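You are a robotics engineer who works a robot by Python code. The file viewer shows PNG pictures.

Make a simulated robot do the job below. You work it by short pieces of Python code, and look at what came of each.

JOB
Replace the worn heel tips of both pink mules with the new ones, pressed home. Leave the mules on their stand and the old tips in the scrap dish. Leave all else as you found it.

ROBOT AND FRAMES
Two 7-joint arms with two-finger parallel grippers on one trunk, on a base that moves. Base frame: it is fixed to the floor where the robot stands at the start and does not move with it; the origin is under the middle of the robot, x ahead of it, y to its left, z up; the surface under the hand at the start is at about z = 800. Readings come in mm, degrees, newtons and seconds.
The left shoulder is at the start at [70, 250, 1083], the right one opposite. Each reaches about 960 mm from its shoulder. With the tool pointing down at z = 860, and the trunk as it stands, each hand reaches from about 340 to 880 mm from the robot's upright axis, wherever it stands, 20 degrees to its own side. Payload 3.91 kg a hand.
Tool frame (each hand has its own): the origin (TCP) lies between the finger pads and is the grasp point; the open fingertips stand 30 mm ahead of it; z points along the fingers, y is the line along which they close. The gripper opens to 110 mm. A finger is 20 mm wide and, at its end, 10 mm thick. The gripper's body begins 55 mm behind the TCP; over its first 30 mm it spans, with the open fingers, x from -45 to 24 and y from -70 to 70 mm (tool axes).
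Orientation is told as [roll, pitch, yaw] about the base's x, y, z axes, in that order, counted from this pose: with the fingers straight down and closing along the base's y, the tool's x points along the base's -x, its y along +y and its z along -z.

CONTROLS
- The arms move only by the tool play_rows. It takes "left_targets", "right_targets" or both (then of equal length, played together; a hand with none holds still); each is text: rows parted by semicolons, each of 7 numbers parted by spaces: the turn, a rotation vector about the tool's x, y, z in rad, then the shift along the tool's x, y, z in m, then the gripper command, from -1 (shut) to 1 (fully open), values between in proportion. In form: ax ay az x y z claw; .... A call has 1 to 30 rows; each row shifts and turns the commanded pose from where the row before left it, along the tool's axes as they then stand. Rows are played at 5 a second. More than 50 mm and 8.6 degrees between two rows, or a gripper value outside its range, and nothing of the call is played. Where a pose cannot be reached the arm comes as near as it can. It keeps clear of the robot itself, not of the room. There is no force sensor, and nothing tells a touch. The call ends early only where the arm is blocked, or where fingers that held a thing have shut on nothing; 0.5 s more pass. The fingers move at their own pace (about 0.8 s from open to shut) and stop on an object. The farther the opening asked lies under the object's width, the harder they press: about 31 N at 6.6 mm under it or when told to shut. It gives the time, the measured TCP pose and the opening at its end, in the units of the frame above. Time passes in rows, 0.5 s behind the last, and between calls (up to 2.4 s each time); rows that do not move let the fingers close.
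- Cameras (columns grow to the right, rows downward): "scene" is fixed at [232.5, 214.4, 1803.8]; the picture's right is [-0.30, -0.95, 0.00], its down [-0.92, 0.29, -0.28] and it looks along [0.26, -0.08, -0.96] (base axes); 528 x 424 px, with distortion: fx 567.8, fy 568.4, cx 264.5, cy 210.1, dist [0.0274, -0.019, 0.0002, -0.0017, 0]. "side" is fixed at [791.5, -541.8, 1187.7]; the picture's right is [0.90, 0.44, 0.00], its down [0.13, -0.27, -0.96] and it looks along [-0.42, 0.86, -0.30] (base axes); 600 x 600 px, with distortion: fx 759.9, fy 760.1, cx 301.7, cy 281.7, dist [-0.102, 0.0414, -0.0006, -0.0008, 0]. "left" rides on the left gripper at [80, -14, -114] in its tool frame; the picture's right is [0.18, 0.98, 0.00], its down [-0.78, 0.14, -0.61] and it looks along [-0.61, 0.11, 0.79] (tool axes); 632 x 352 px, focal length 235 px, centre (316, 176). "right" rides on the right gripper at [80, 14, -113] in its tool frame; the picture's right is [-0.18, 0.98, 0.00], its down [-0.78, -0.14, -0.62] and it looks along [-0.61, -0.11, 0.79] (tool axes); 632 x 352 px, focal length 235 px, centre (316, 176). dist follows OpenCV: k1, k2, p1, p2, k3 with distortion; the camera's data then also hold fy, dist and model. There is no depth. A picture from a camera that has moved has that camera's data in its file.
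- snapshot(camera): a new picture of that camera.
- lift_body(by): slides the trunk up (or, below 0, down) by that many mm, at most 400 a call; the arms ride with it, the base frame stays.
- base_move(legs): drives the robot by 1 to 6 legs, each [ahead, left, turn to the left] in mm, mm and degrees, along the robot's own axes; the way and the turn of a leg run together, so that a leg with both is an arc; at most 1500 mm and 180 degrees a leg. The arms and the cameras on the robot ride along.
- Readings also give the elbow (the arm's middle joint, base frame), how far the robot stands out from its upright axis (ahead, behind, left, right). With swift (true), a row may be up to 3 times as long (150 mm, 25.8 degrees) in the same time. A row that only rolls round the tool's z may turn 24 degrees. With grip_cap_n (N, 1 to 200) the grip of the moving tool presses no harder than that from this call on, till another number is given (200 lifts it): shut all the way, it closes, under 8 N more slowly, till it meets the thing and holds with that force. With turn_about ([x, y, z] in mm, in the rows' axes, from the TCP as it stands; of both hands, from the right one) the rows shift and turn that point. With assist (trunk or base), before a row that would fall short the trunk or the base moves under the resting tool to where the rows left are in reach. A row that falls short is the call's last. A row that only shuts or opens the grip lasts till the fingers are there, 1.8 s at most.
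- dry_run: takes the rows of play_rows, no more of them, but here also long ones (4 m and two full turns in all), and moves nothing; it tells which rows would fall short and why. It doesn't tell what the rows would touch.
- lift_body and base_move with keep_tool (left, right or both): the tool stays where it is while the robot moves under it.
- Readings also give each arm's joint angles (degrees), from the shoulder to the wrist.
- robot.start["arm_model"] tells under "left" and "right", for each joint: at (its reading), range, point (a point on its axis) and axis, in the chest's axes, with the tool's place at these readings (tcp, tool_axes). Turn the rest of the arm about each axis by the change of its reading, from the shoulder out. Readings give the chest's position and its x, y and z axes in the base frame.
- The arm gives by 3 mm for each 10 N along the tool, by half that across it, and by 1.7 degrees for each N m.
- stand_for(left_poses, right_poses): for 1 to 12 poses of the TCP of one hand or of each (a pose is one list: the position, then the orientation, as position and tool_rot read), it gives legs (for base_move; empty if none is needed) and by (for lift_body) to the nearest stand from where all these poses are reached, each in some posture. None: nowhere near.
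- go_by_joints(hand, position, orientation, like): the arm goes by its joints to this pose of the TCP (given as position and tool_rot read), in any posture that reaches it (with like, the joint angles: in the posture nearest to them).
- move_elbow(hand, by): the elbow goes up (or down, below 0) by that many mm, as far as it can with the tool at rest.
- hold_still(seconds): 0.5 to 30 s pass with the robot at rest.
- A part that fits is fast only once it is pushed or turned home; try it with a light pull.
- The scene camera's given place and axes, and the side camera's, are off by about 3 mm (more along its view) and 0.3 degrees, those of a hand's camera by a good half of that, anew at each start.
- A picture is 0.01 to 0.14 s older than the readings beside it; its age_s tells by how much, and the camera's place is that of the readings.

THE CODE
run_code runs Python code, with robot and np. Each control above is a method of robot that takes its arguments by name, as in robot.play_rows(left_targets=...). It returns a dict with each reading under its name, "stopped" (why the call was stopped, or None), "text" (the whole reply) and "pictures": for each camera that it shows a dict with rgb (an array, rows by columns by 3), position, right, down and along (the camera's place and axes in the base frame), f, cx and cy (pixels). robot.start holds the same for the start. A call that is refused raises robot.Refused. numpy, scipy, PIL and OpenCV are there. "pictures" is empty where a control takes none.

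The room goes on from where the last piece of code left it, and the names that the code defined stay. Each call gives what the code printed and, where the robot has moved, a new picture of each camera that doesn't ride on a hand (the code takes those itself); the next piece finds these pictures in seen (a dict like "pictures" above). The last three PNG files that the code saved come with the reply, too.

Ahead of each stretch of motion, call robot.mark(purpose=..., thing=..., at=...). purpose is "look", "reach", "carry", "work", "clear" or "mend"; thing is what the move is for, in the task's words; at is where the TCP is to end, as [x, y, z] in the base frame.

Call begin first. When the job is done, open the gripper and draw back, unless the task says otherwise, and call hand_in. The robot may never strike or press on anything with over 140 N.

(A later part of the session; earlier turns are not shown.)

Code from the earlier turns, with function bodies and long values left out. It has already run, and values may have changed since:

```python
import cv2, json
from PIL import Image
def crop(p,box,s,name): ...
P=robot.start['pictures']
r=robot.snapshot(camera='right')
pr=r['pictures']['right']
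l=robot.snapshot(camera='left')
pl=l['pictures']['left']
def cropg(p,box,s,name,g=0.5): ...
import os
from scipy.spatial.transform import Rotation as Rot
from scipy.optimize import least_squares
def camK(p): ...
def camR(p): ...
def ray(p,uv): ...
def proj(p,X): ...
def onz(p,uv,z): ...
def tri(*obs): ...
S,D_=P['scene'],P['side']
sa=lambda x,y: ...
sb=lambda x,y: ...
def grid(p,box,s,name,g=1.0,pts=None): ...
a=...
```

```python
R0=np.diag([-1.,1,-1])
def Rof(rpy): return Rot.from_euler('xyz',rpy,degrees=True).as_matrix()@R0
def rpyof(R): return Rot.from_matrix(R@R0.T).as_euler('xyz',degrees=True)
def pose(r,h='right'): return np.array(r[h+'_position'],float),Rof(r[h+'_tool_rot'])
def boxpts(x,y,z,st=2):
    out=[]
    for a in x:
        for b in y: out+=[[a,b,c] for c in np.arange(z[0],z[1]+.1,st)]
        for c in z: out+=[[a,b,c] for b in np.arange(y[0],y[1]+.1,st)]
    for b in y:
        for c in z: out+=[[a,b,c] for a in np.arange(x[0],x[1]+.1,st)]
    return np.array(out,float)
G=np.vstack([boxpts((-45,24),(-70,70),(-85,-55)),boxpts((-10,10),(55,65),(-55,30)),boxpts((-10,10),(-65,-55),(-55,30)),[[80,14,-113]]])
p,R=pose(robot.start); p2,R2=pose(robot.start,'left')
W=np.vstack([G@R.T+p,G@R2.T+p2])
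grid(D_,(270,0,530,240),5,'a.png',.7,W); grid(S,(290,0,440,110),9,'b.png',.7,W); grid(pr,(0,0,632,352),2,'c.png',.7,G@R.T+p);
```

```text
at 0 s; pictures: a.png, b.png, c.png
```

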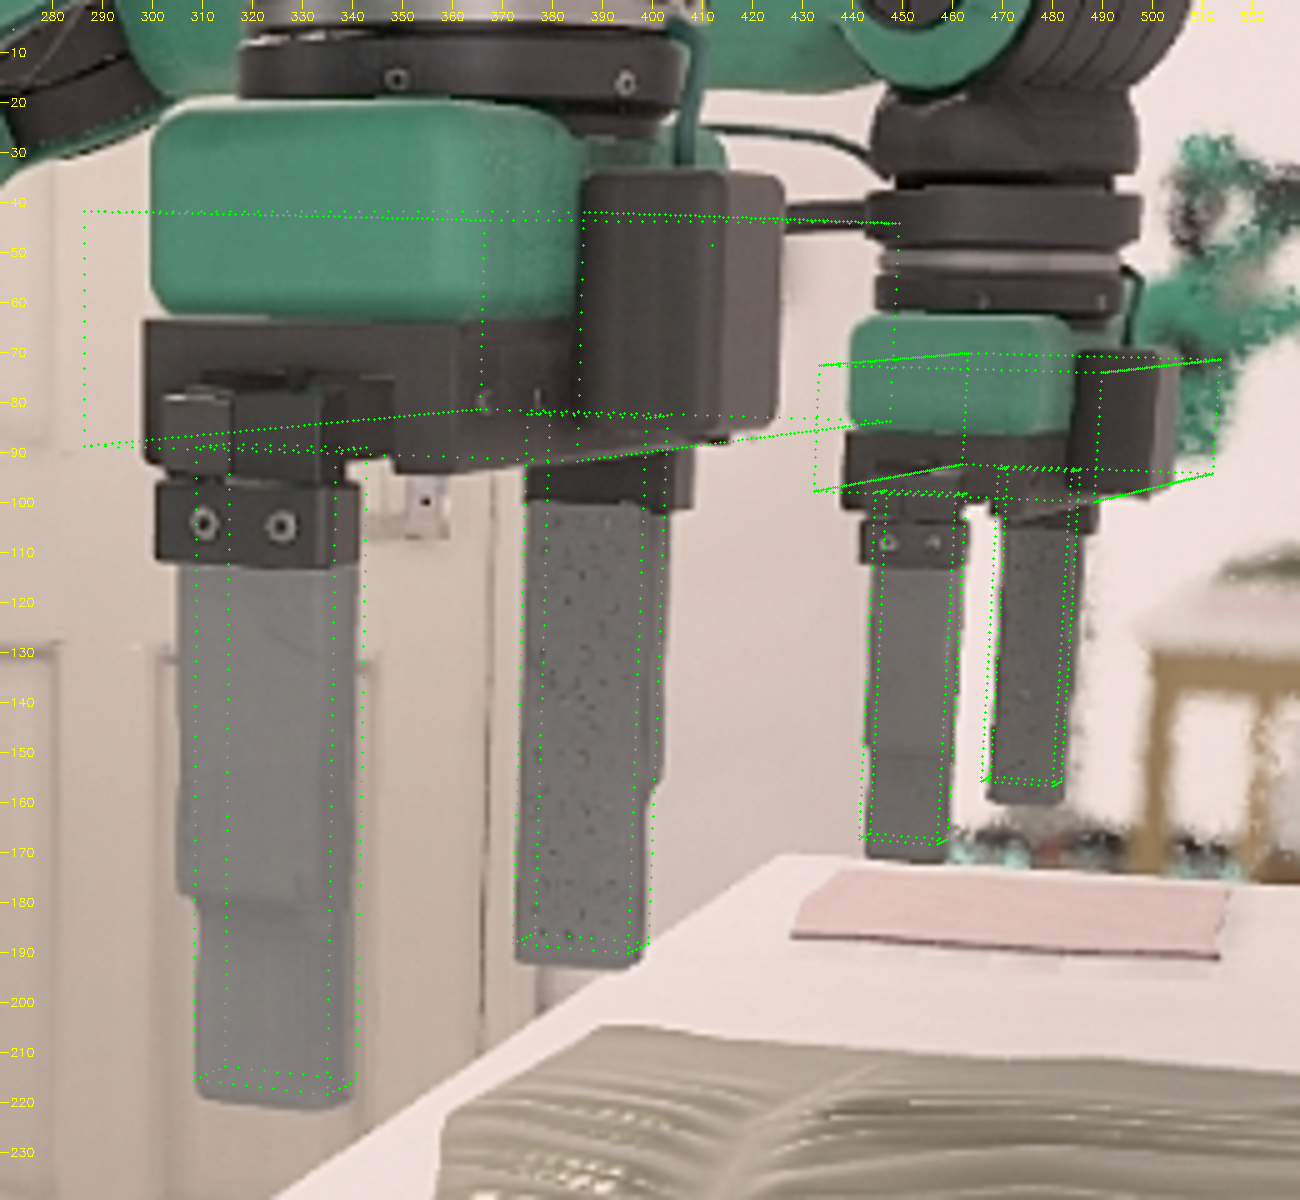

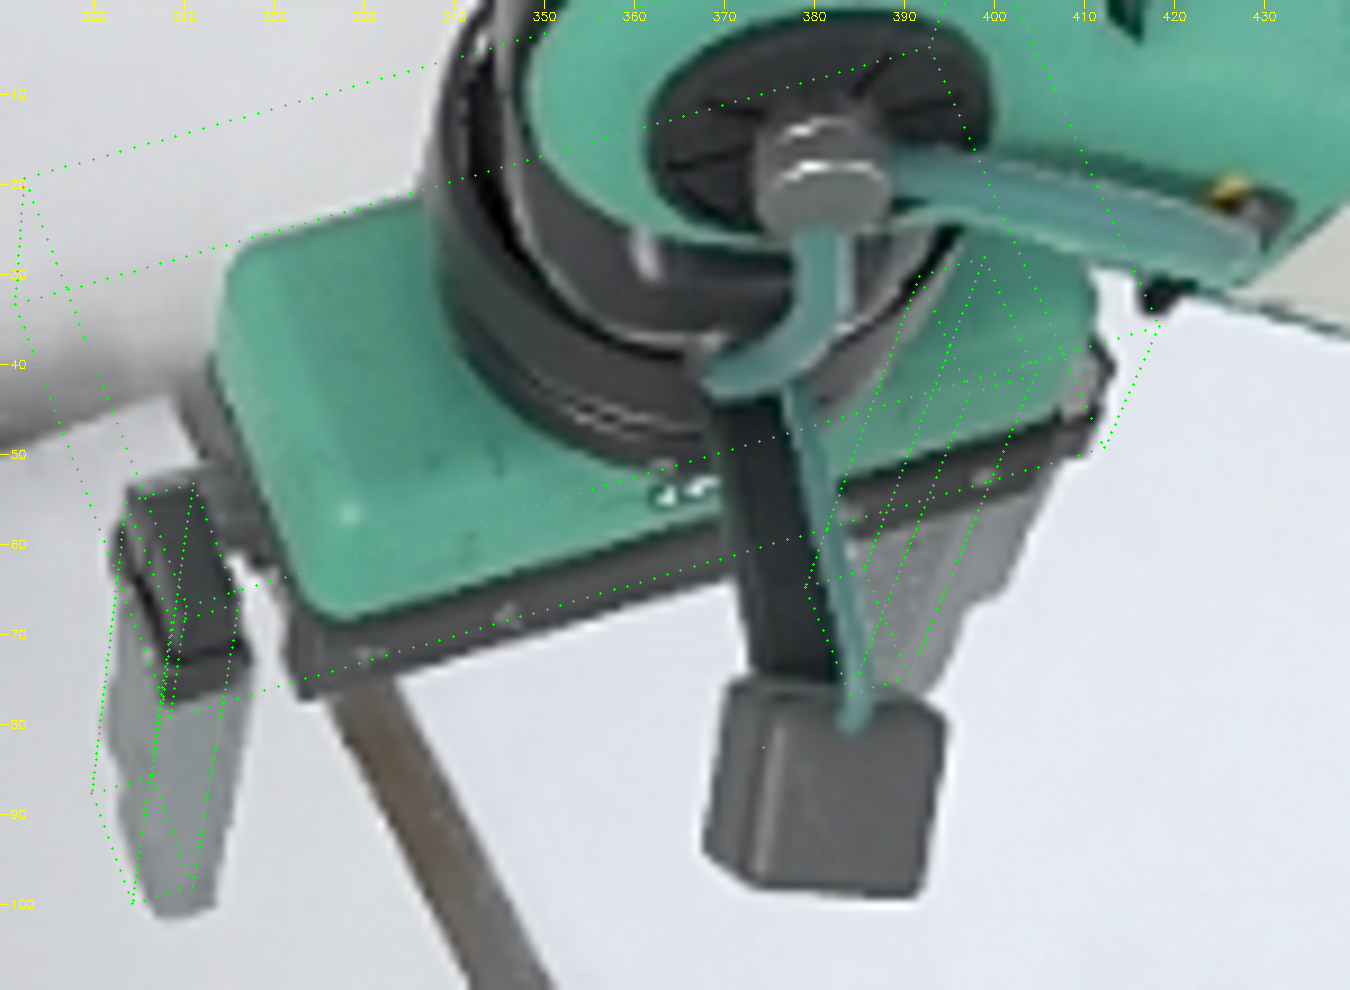

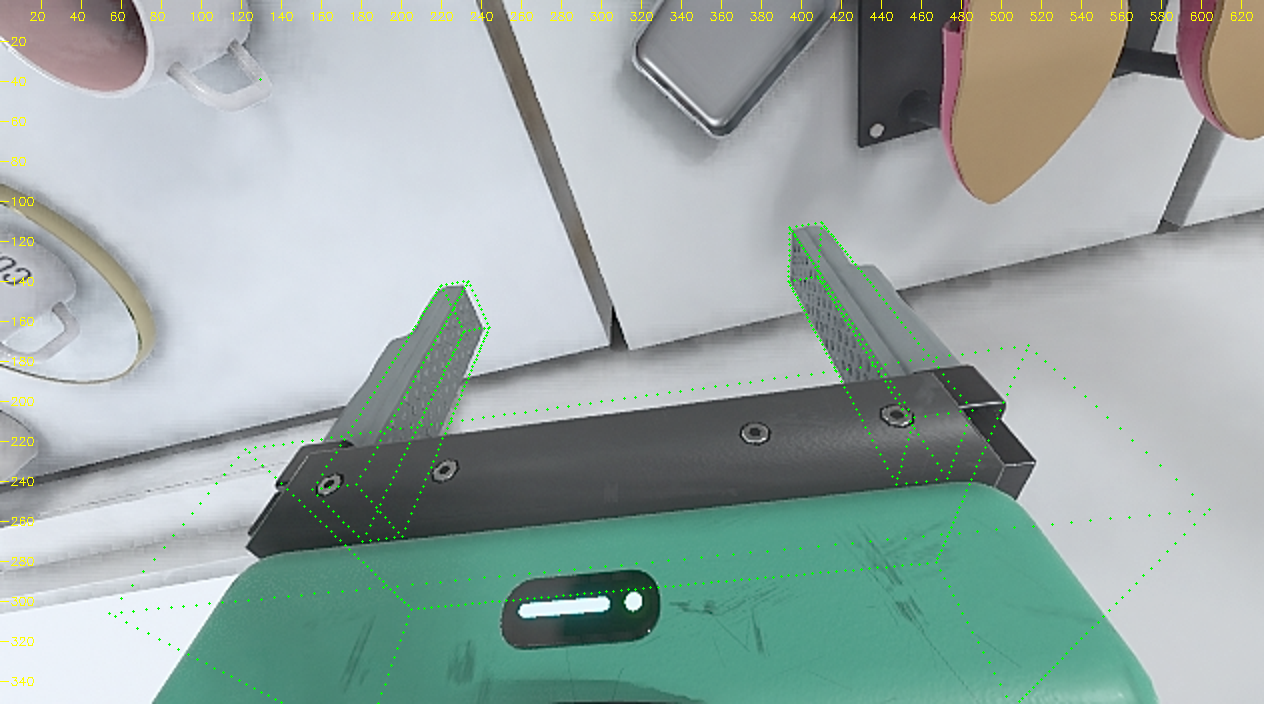

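```python
from scipy.spatial.transform import Slerp
from scipy.interpolate import PchipInterpolator
cmd={'right':[*pose(robot.start),110.],'left':[*pose(robot.start,'left'),110.]}
def claw(w): return float(np.clip(w/55.-1,-1,1))
def plan(wps,h='right',v=35,w=7.0,minrows=1,ease=True,start=None):
    """wps: list of (p,R,width). smooth path through them -> list of poses"""
    W=[start or cmd[h]]+[[np.array(a,float),b,c] for a,b,c in wps]
    s=[0]
    for a,b in zip(W[:-1],W[1:]):
        s.append(s[-1]+max(np.linalg.norm(b[0]-a[0])/v,np.degrees(Rot.from_matrix(a[1].T@b[1]).magnitude())/w,1e-3))
    s=np.array(s); fp=PchipInterpolator(s,np.array([a[0] for a in W])); fr=Slerp(s,Rot.from_matrix([a[1] for a in W]))
    if ease and s[-1]>2:
        n=max(int(np.ceil(s[-1]+1.6)),minrows); wt=np.ones(n); wt[0]=.5; wt[-1]=.3; wt[-2]=.7
    else:
        n=max(int(np.ceil(s[-1])),minrows); wt=np.ones(n)
    ts=np.clip(np.cumsum(wt)/wt.sum()*s[-1],0,s[-1])
    return [[fp(t),fr(t).as_matrix(),float(np.interp(t,s,[a[2] for a in W]))] for t in ts]
def rows(ps,h='right',start=None):
    p,R,_=start or cmd[h]; out=[]
    for q,Q,wd in ps:
        rv=Rot.from_matrix(R.T@Q).as_rotvec(); d=R.T@(q-p)/1000
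        out.append(' '.join('%.6f'%x for x in [*rv,*d,claw(wd)])); p,R=q,Q
    return '; '.join(out)
last=robot.start
def play(ps,h='right',**kw):
    global last
    for i in range(0,len(ps),30):
        c=ps[i:i+30]
        r=robot.play_rows(**{h+'_targets':rows(c,h)},**kw); last=r
        cmd[h]=list(c[-1])
        print('t',r['t'],'cmd',cmd[h][0],rpyof(cmd[h][1]),'| got',r[h+'_position'],r[h+'_tool_rot'],'w',r[h+'_width'],'stopped',r['stopped'])
        if r['stopped']: print(r['text']); break
    return r
def dry(ps,h='right'):
    r=robot.dry_run(**{h+'_targets':rows(ps,h)}); print(r['text']); return r
shots={}
def snap(name,cams=('right',)):
    out={}
    for c in cams:
        r=robot.snapshot(camera=c); out[c]=r['pictures'][c]
    out['r']=r if 'right_position' in r else last
    shots[name]=out; return out
YAW=5.5
RH=Rof([0,0,YAW])
ps=plan([((444,196,1030),RH,50)])
print(len(ps)); d=dry(ps); print(d.keys()); print(r['text'])
```

```text
10
every row is in reach
dict_keys(['stopped', 'text', 'every row is in reach', 'pictures'])
taken
at 0 s; pictures: scene, side
```

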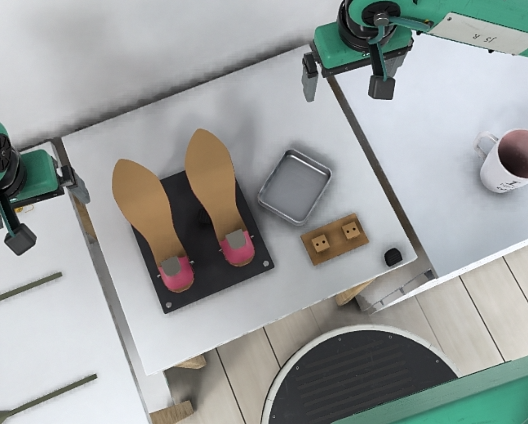

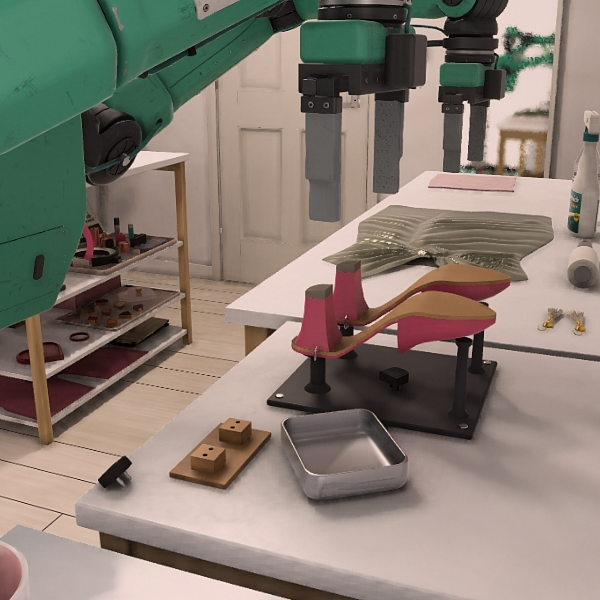

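```python
robot.mark(purpose='reach',thing='worn heel tip of the right mule',at=[443,196,953])
r=play(plan([((443,196,1000),RH,50)]))
print(r['text']); print(r['pictures'].keys())
s=snap('hovR',('right','side','scene','left'))
grid(s['right'],(120,0,560,260),3,'a.png',.7);
```

```text
t 3.4 cmd [ 443.  196. 1000.] [0.  0.  5.5] | got [439.8, 194.9, 1001.5] [-0.2, -0.2, 5.7] w 48.9 stopped None
t: 3.4
left_position: [538.7, 445.8, 1074.6]
left_tool_rot: [-0.1, 0.1, 0.0]
left_width: 109.9
left_joint angles: [-26.9, 123.6, 31.8, 98.0, 119.3, -86.3, 23.9]
left_elbow: [190.6, 579.5, 1279.5]
right_position: [439.8, 194.9, 1001.5]
right_tool_rot: [-0.2, -0.2, 5.7]
right_width: 48.9
right_joint angles: [103.7, -7.7, -87.0, 87.4, -76.7, 91.8, -90.1]
right_elbow: [451.6, -178.8, 1174.6]
right joints allow a turn about the tool's z of: [280.0, -80.0]
trunk travel left (down, up): [-518.0, 422.0]
robot x, y, heading: [-2.0, 3.6, -0.1]
stands out: [590.0, 290.0, 665.0, 315.0]
chest position: [4.6, 2.6, 1083.3]
chest axes: [[1.0, 0.0, -0.0036], [0.0, 1.0, -0.0022], [0.0036, 0.0022, 1.0]]
dict_keys([])
at 3 s; pictures: scene, side, a.png
```

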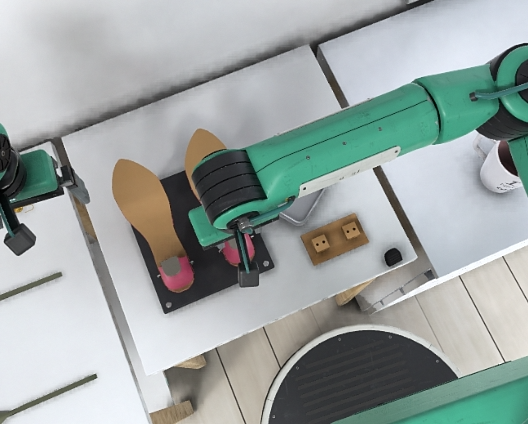

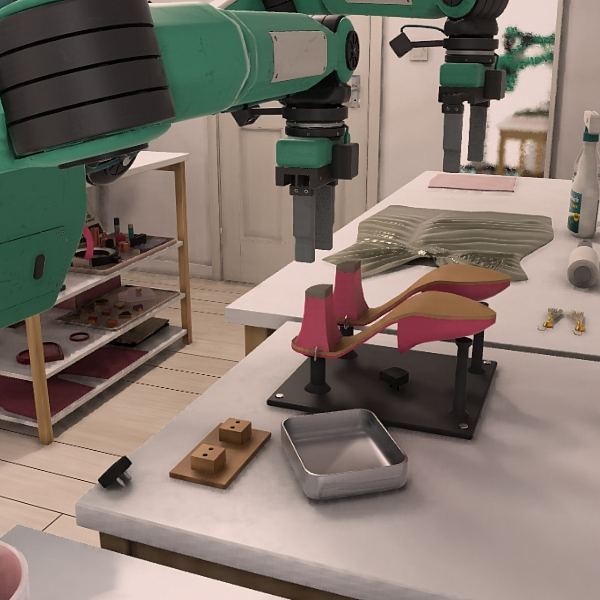

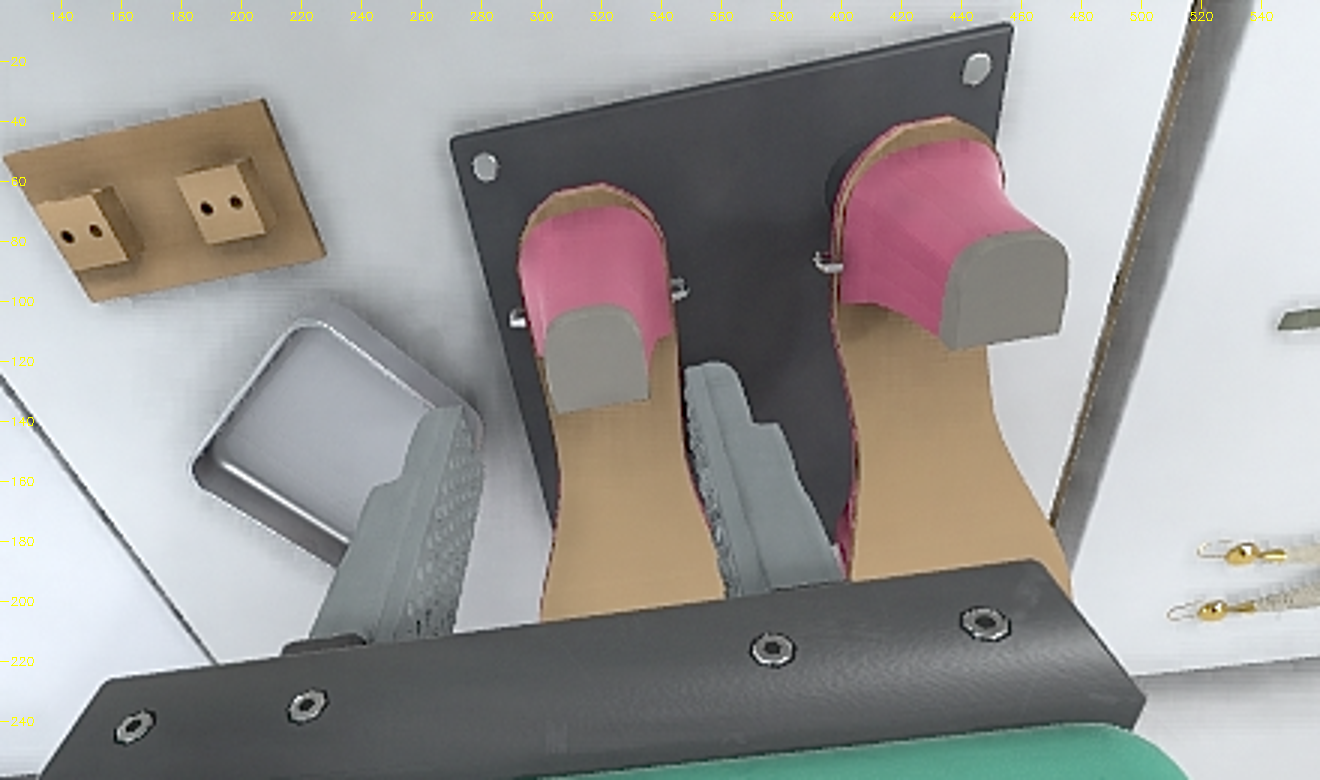

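```python
d=robot.dry_run(right_targets='0 0 1.5708 -1.5 0 0 0'); print(d['text'])
q=s['right']; print({a:b for a,b in q.items() if a!='rgb'})
p,R=pose(last); print(R.T@(q['position']-p), camR(q)@R)
p,R=pose(robot.start); print(R.T@(pr['position']-p), camR(pr)@R)
grid(q,(260,30,380,150),9,'a.png',.8); grid(q,(380,0,500,120),9,'b.png',.8); grid(s['side'],(280,220,370,310),12,'c.png',.8);
```

```text
right hand would fall short: row 1 (row 1: joint 2 at its end (1 is at the shoulder); short by 1286.0 mm and 77.0 degrees; no clear posture reaches the last pose from here; with assist the robot looks for a place from which the rows are in reach)
{'position': array([ 360.1,  202.7, 1114.7]), 'right': array([ 0.08,  1.  , -0.  ]), 'down': array([ 0.79, -0.06,  0.61]), 'along': array([ 0.61, -0.05, -0.79]), 'f': 235.4, 'cx': 316.0, 'cy': 176.0, 'age_s': 0.107}
[  78.14   15.28 -113.53] [[-0.18  0.98 -0.  ]
 [-0.78 -0.14 -0.61]
 [-0.6  -0.11  0.79]]
[  80.03   15.46 -115.09] [[-0.18  0.98 -0.  ]
 [-0.78 -0.14 -0.62]
 [-0.61 -0.11  0.79]]
at 3 s; pictures: scene, side, a.png, b.png, c.png
```

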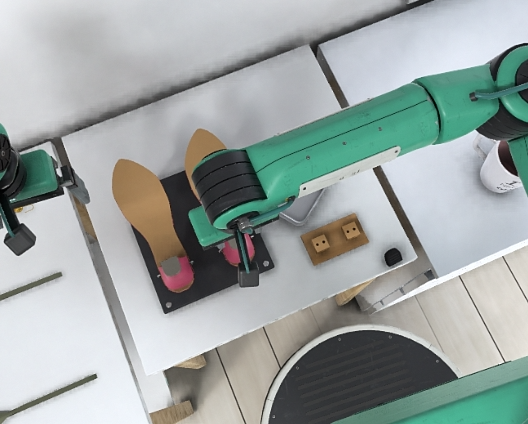

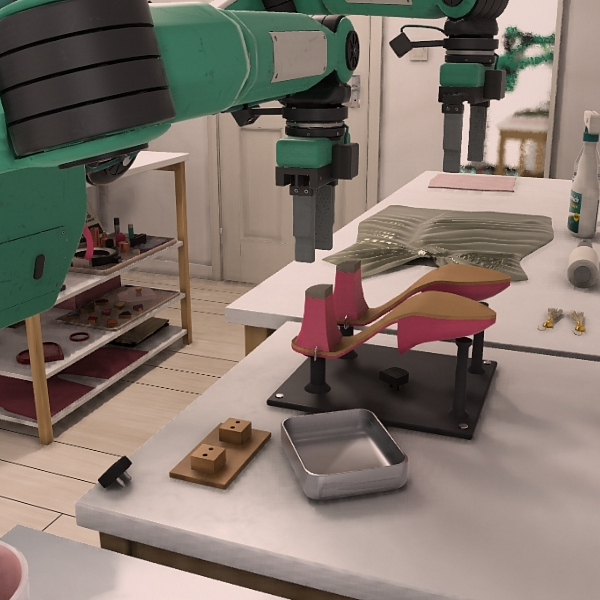

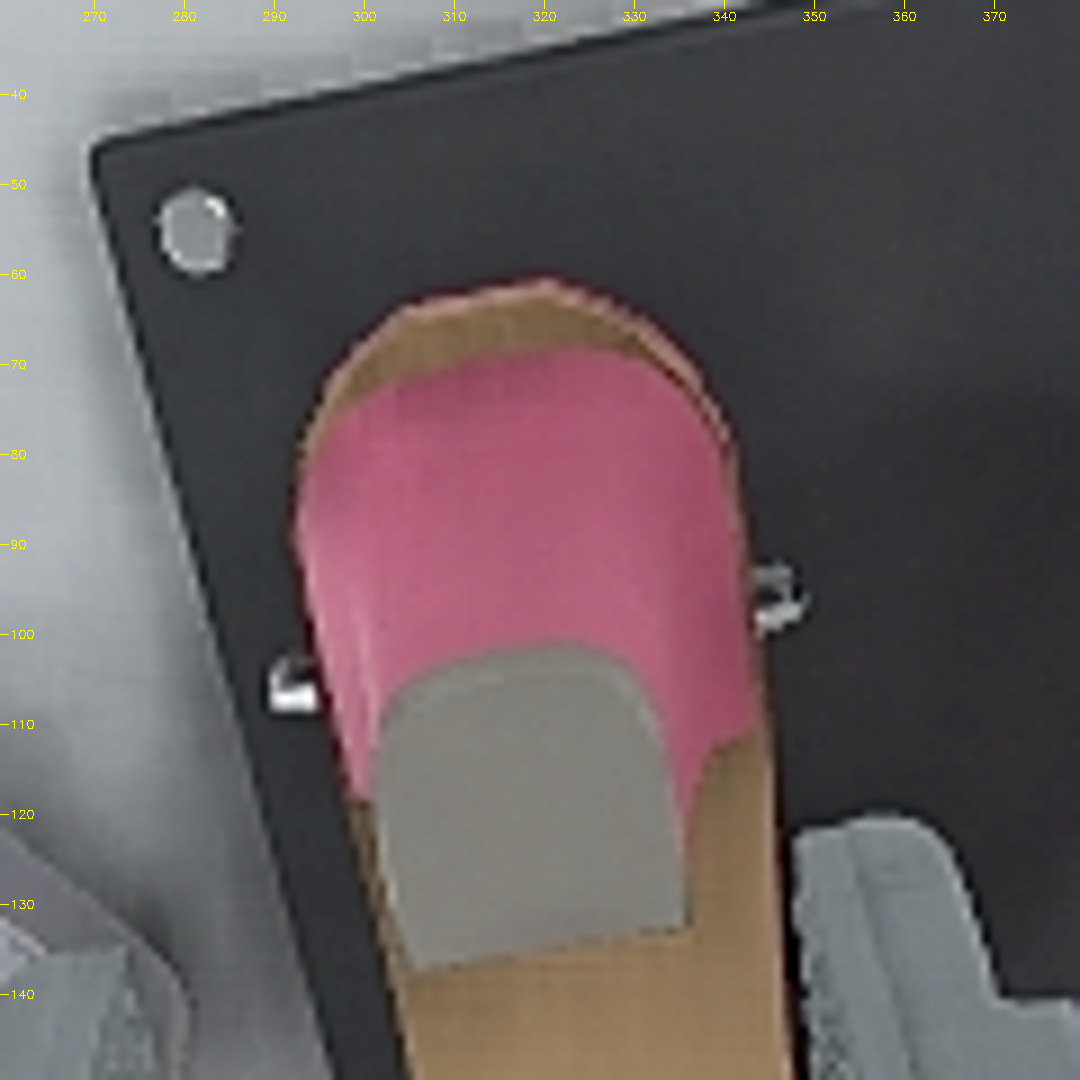

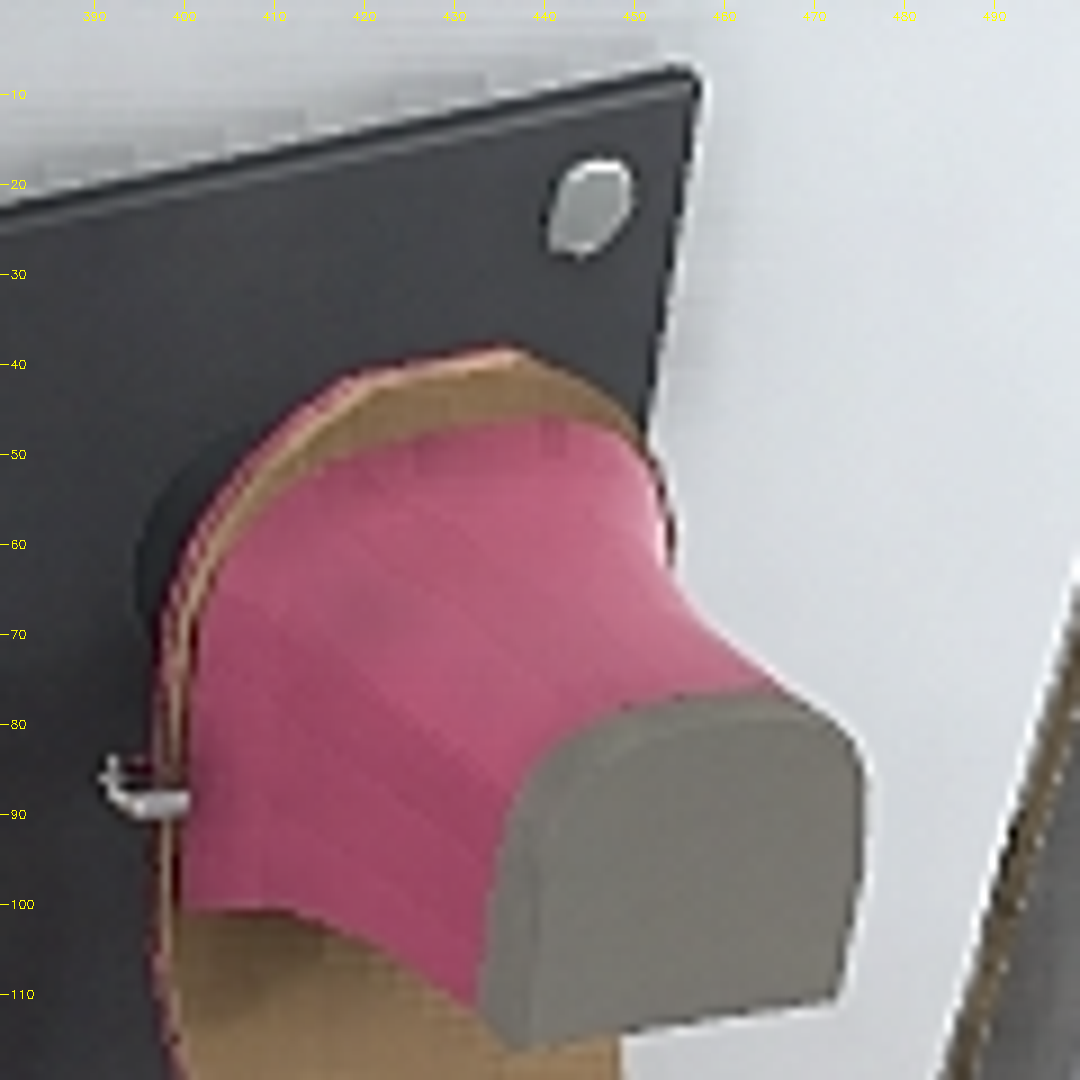

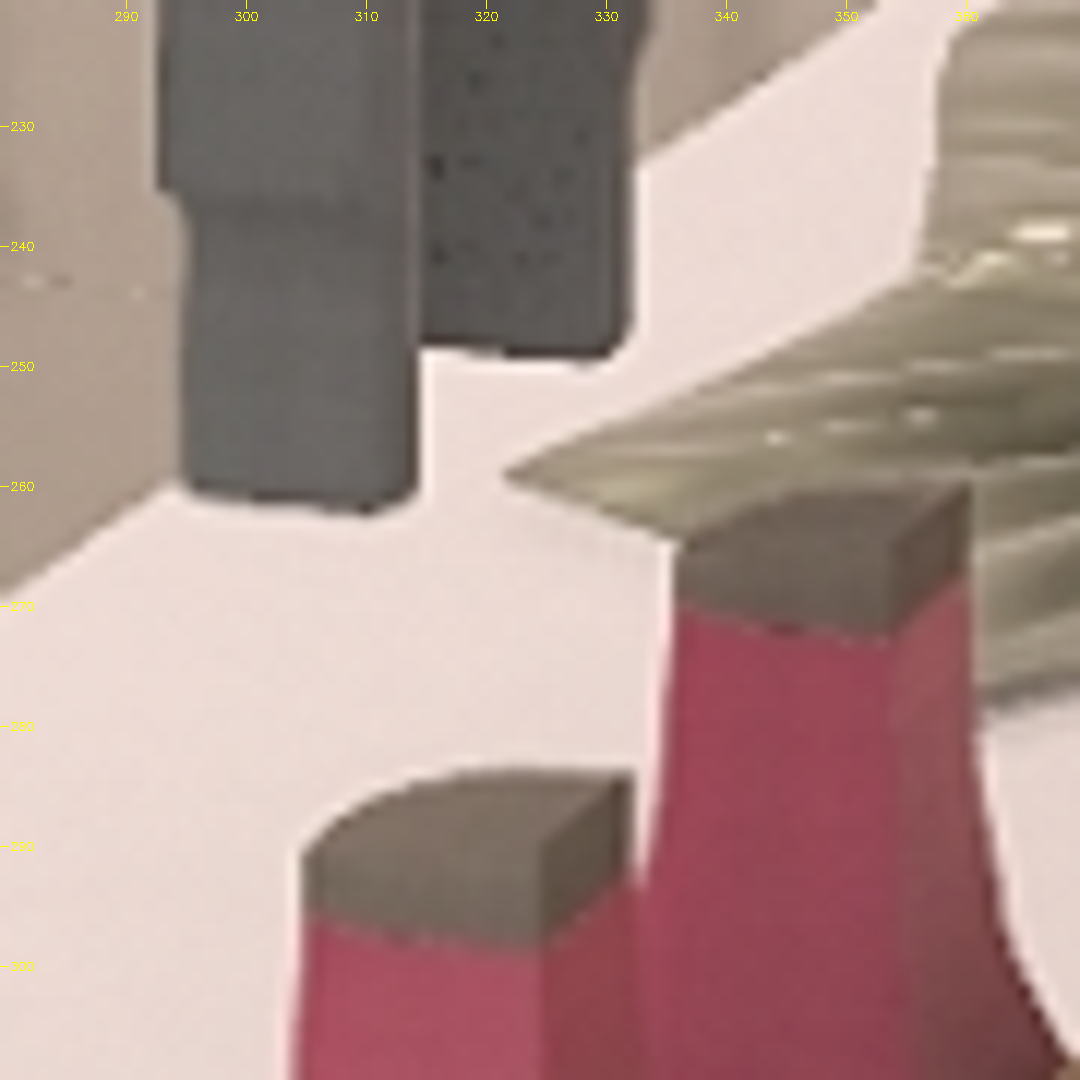

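```python
print(s['left']['position'],pl['position'], robot.snapshot(camera='right')['pictures']['right']['position'])
for th in (0,.6,-.6): print(robot.dry_run(right_targets=f'0 0 {th} 0 -1.5 0 0')['text'][:150])
def blob(p,uv,rad=3,dark=True):
    g=p['rgb'].astype(float).mean(2); u,v=uv
    for _ in range(4):
        yy,xx=np.mgrid[int(v)-rad-1:int(v)+rad+3,int(u)-rad-1:int(u)+rad+3]
        m=np.hypot(xx-u,yy-v)<=rad+.3; a=g[yy,xx]*( -1 if dark else 1)
        lo,hi=np.percentile(a[m],25),a[m].max(); w=np.clip(a-lo-.25*(hi-lo),0,.45*(hi-lo))*m
        u,v=(w*xx).sum()/w.sum(),(w*yy).sum()/w.sum()
    return (u,v)
cams={'scene':S,'side':D_,'r0':pr,'l0':pl,'r1':s['right']}
obs={
 'Rfr':{'scene':(241.2,228.3),'side':(324.5,290.1),'r1':(305.3,137.2)},
 'Rfl':{'scene':(224.7,234.7),'side':(332.2,283.7),'r1':(335.9,132.3)},
 'Lfr':{'scene':(176.3,255.3),'side':(353.7,264.8),'r1':(437.6,116.2)},
 'Lfl':{'scene':(159.8,261.8),'side':(360.2,259.7),'r1':(472.7,110.2)},
 's1':{'scene':sa(663,614),'side':sb(598,496),'r1':(281.3,55.2)},
 's2':{'scene':sa(274,779),'r1':(445.2,22.4)},
 's3':{'side':sb(1221,397),'l0':(258,96.3)},
 's4':{'side':sb(1150,588),'r0':(438,65)},
}
q=s['right']; sq=lambda x,y:(120+(x+.5)/3-.5,(y+.5)/3-.5)
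for n,a,b,c in [('h1',(869,538),(473,576),(236,202)),('h2',(895,527),(458,592),(207,208)),('h3',(991,486),(393,657),(95,230)),('h4',(1016,476),(375,675),(68,236))]:
    obs[n]={'scene':blob(S,sa(*a),2),'side':blob(D_,sb(*b),3),'r1':blob(q,sq(*c),4)}
def adj(p,x):
    p=dict(p); M=camR(p); p['position']=np.array(p['position'],float)+M.T@x[:3]
    M=Rot.from_rotvec(np.radians(x[3:6])).as_matrix()@M; p['right'],p['down'],p['along']=M; return p
def bundle():
    names=list(obs); cn=list(cams)
    X0=[tri(*[(cams[c],uv) for c,uv in obs[n].items()])[0] for n in names]
    def un(x):
        m=x[:6]; C={c:adj(cams[c],x[6+6*i:12+6*i]+(m if c[0]=='r' else 0)) for i,c in enumerate(cn)}
        return m,C,dict(zip(names,x[6+6*len(cn):].reshape(-1,3)))
    def f(x):
        m,C,X=un(x); res=list(m/np.array([1.2,1.2,1.5,.17,.17,.17]))
        for i,c in enumerate(cn):
            sg={'s':[2.5,2.5,4,.25,.25,.25],'l':[1.5,1.5,2,.2,.2,.2],'r':[.5,.5,.5,.08,.08,.08]}[c[0]]
            res+=list(x[6+6*i:12+6*i]/sg)
        for n in names:
            for c,uv in obs[n].items(): res+=list((proj(C[c],X[n])[0]-uv)/.25)
        return np.array(res)
    o=least_squares(f,np.r_[np.zeros(6+6*len(cn)),np.ravel(X0)],loss='soft_l1',f_scale=2)
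    m,C,X=un(o.x); print('cost',o.cost,'mount',m)
    for i,c in enumerate(cn): print(c,o.x[6+6*i:12+6*i])
    for n in names: print(n,X[n],{c:np.round(proj(C[c],X[n])[0]-uv,1).tolist() for c,uv in obs[n].items()})
    return m,C,X,{c:o.x[6+6*i:12+6*i] for i,c in enumerate(cn)}
mount,C,X,off=bundle()
def fingers(w): return np.vstack([boxpts((-10,10),(w/2,w/2+10),(0,30)),boxpts((-10,10),(-w/2-10,-w/2),(0,30))])
p,R=pose(last)
grid(adj(s['side'],off['side']),(280,220,370,310),10,'a.png',.8,fingers(48.9)@R.T+p)
grid(adj(q,mount),(230,90,390,190),7,'b.png',.8,fingers(48.9)@R.T+p);
```

```text
[ 458.6  432.5 1188.6] [ 458.6  432.  1188.8] [ 360.1  202.7 1114.7]
right hand would fall short: row 1 (row 1: joint 7 at its end (1 is at the shoulder); short by 724.0 mm and 0.0 degrees; no clear posture reaches the 
right hand would fall short: row 1 (row 1: joint 7 at its end (1 is at the shoulder); short by 598.0 mm and 14.0 degrees; no clear posture reaches the
right hand would fall short: row 1 (row 1: joint 7 at its end (1 is at the shoulder); short by 818.0 mm and 19.0 degrees; no clear posture reaches the
cost 7.019017770074486 mount [-0.39 -0.33  0.64 -0.03 -0.   -0.01]
scene [-1.74 -1.21 -2.35 -0.11  0.05  0.  ]
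side [-0.19 -1.41  0.16 -0.15  0.11  0.23]
r0 [-0.07 -0.1  -0.01 -0.02  0.01  0.01]
l0 [-0.04 -0.24 -0.16 -0.03  0.01 -0.01]
r1 [-0.    0.04  0.08  0.01 -0.01 -0.02]
Rfr [457.16 185.11 934.08] {'scene': [-0.5, 0.0], 'side': [-0.1, 0.0], 'r1': [-0.2, 0.0]}
Rfl [454.7  211.67 933.85] {'scene': [0.4, 0.0], 'side': [0.1, -0.0], 'r1': [0.1, -0.0]}
Lfr [446.42 293.67 934.47] {'scene': [-0.2, -0.2], 'side': [-0.1, -0.0], 'r1': [-0.0, -0.1]}
Lfl [443.92 320.71 933.91] {'scene': [-0.0, 0.1], 'side': [-0.1, 0.1], 'r1': [0.0, 0.1]}
s1 [414.62 157.12 809.59] {'scene': [0.2, -0.0], 'side': [0.1, -0.0], 'r1': [0.1, -0.1]}
s2 [397.21 341.03 807.42] {'scene': [0.0, 0.0], 'r1': [0.0, 0.0]}
s3 [605.39 362.32 808.78] {'side': [0.0, -0.0], 'l0': [-0.0, -0.0]}
s4 [624.41 177.05 810.12] {'side': [0.0, -0.0], 'r0': [-0.0, -0.0]}
h1 [417.34  60.66 820.99] {'scene': [-0.0, 0.0], 'side': [-0.1, -0.0], 'r1': [0.1, 0.1]}
h2 [418.68  48.17 820.71] {'scene': [0.1, -0.0], 'side': [-0.0, -0.0], 'r1': [0.1, 0.0]}
h3 [423.16   0.99 820.88] {'scene': [-0.1, -0.0], 'side': [-0.0, 0.0], 'r1': [-0.0, 0.0]}
h4 [424.44 -11.3  820.91] {'scene': [-0.1, 0.1], 'side': [0.0, 0.0], 'r1': [-0.1, 0.0]}
at 3 s; pictures: scene, side, a.png, b.png
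```

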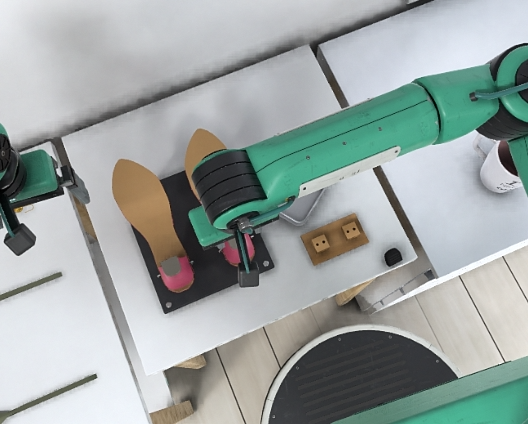

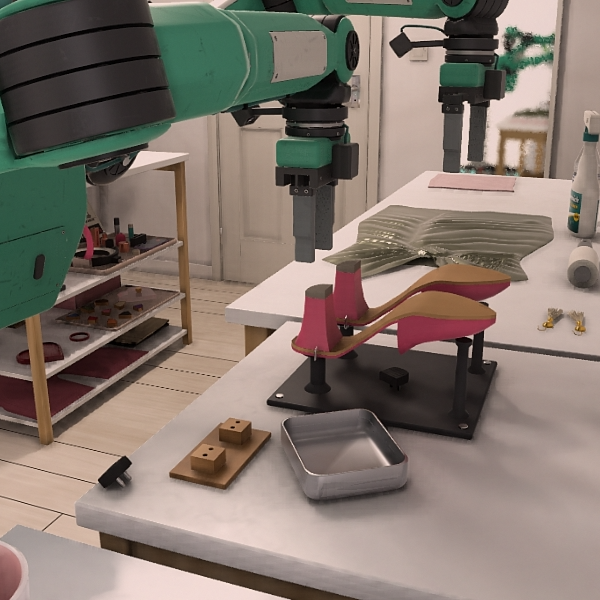

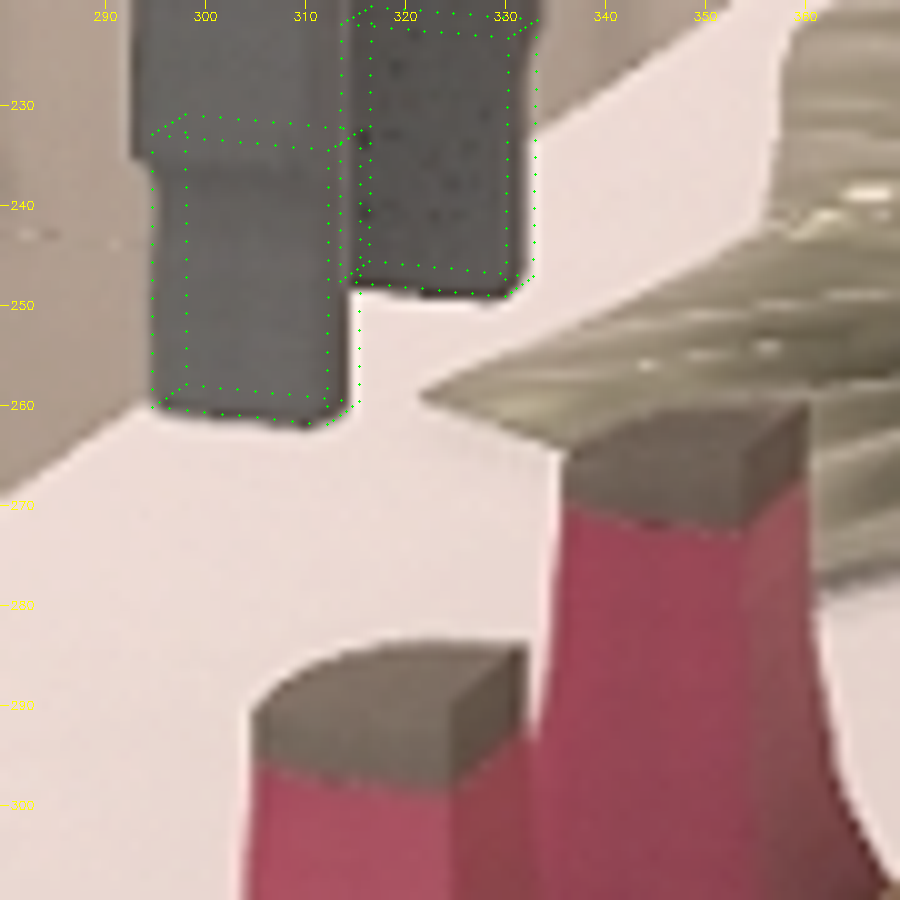

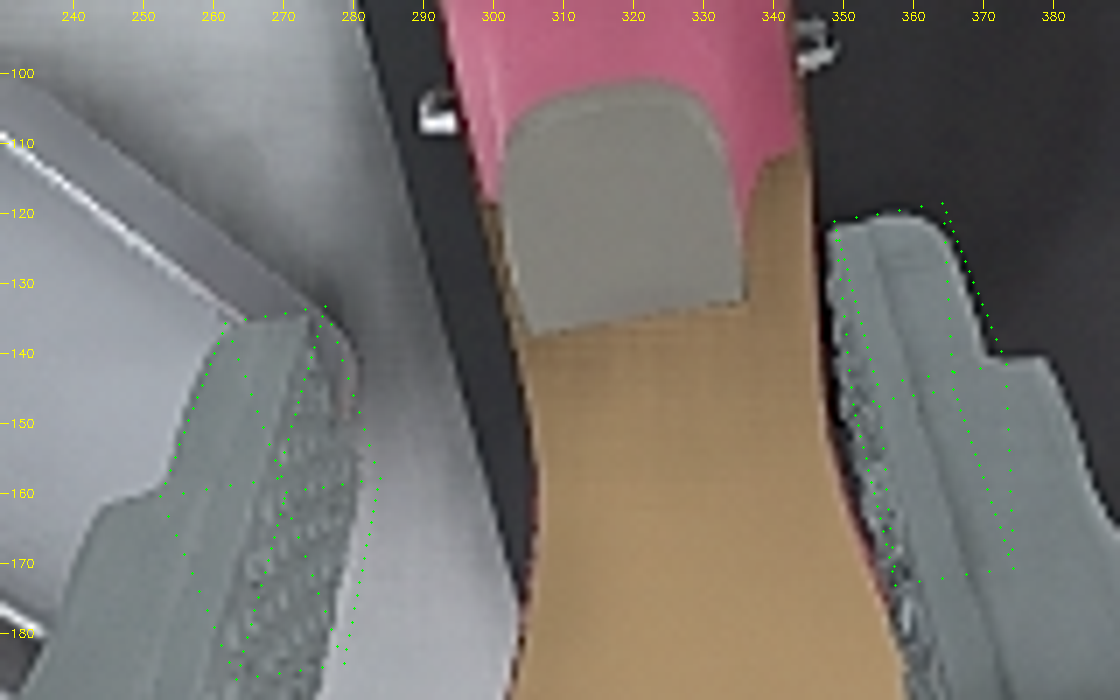

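```python
def anchor(h='right'):
    p,R=pose(last,h); cmd[h]=[p,R,cmd[h][2]]
anchor()
YAW=5.4; RH=Rof([0,0,YAW])
r=play(plan([((444.5,198.0,955),RH,38)],v=20))
s=snap('gripR',('right','side'))
q=s['right']; p,R=pose(last); print(R.T@(q['position']-p),q['position'])
grid(adj(s['side'],off['side']),(280,240,370,330),10,'a.png',.8,fingers(last['right_width'])@R.T+p)
grid(adj(q,mount),(250,90,390,190),8,'b.png',.8,np.vstack([fingers(last['right_width'])@R.T+p,X['Rfr'],X['Rfl']]));
```

```text
t 4.8 cmd [444.5 198.  955. ] [0.  0.  5.4] | got [444.4, 197.9, 955.4] [0.1, 0.4, 5.2] w 36.8 stopped None
[  79.8    14.82 -113.82] [ 364.4  205.3 1069.8]
at 5 s; pictures: scene, side, a.png, b.png
```

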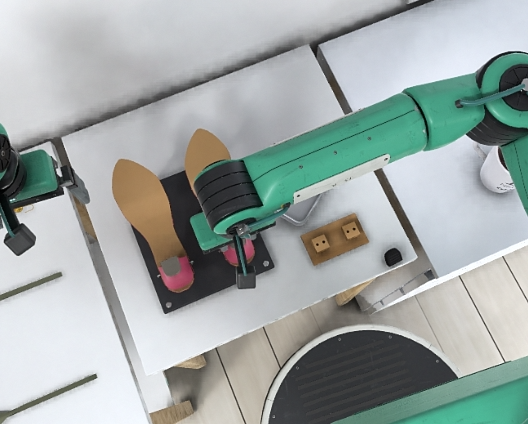

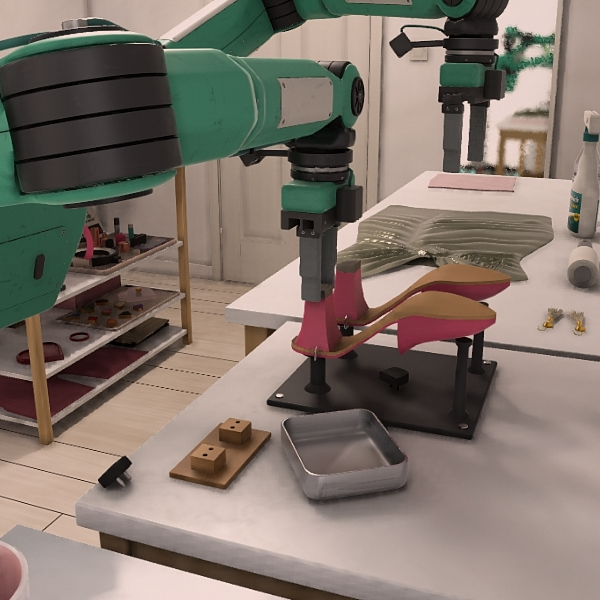

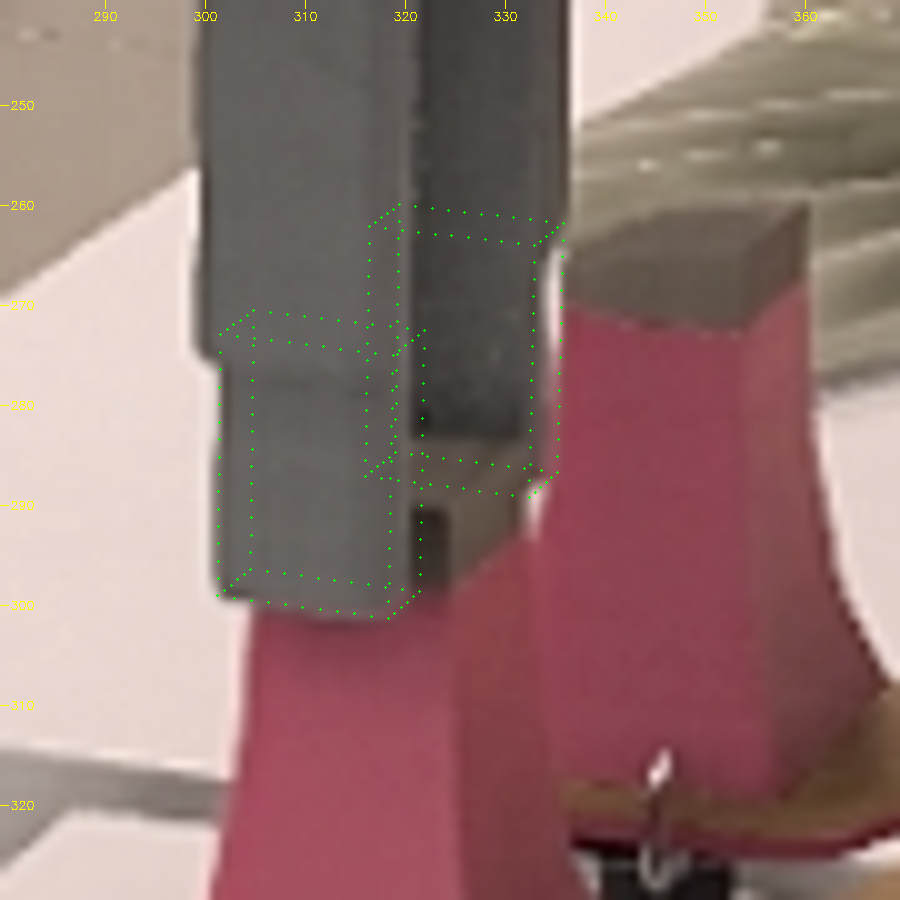

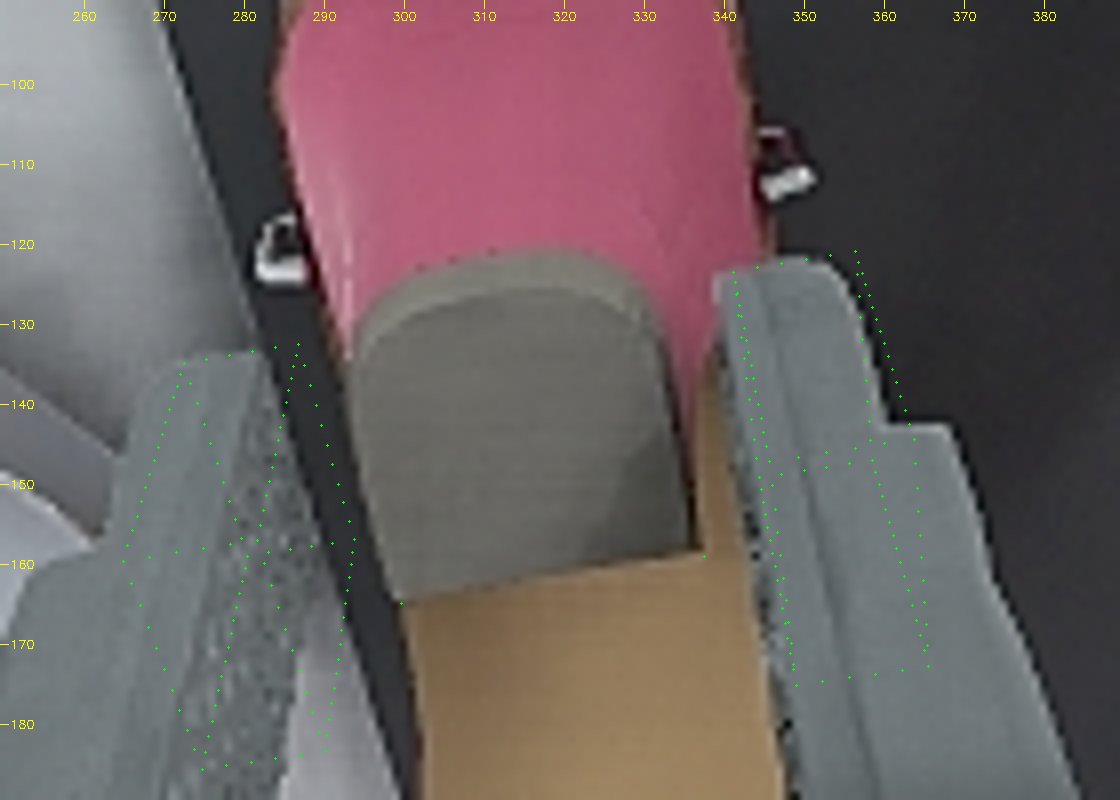

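```python
a=np.hstack([grid(pr,(200,130,260,200),10,None,.8),grid(pr,(380,100,440,170),10,None,.8)])
Image.fromarray(a).save('a.png')
with np.printoptions(precision=4):
  for nm,(q,rr) in {'0':(pr,robot.start),'1':(shots['hovR']['right'],shots['hovR']['r']),'2':(shots['gripR']['right'],shots['gripR']['r'])}.items():
    p,R=pose(rr); print(R.T@(q['position']-p),Rot.from_matrix(camR(q)@R).as_euler('zyx',degrees=True)); print(camR(q)@R)
crop(shots['gripR']['right'],(0,0,632,352),2,'b.png')
```

```text
[  80.0284   15.4599 -115.0877] [-100.1636   -0.1576   37.9998]
[[-0.1765  0.9843 -0.0028]
 [-0.7753 -0.1407 -0.6157]
 [-0.6064 -0.1065  0.788 ]]
[  78.1356   15.281  -113.5275] [-100.2516   -0.1024   37.7159]
[[-0.178   0.984  -0.0018]
 [-0.7782 -0.1419 -0.6117]
 [-0.6022 -0.1075  0.7911]]
[  79.7968   14.8188 -113.82  ] [-100.2882    0.0695   37.9901]
[[-0.1786  0.9839  0.0012]
 [-0.7756 -0.14   -0.6155]
 [-0.6055 -0.1109  0.7881]]
at 5 s; pictures: a.png, b.png
```

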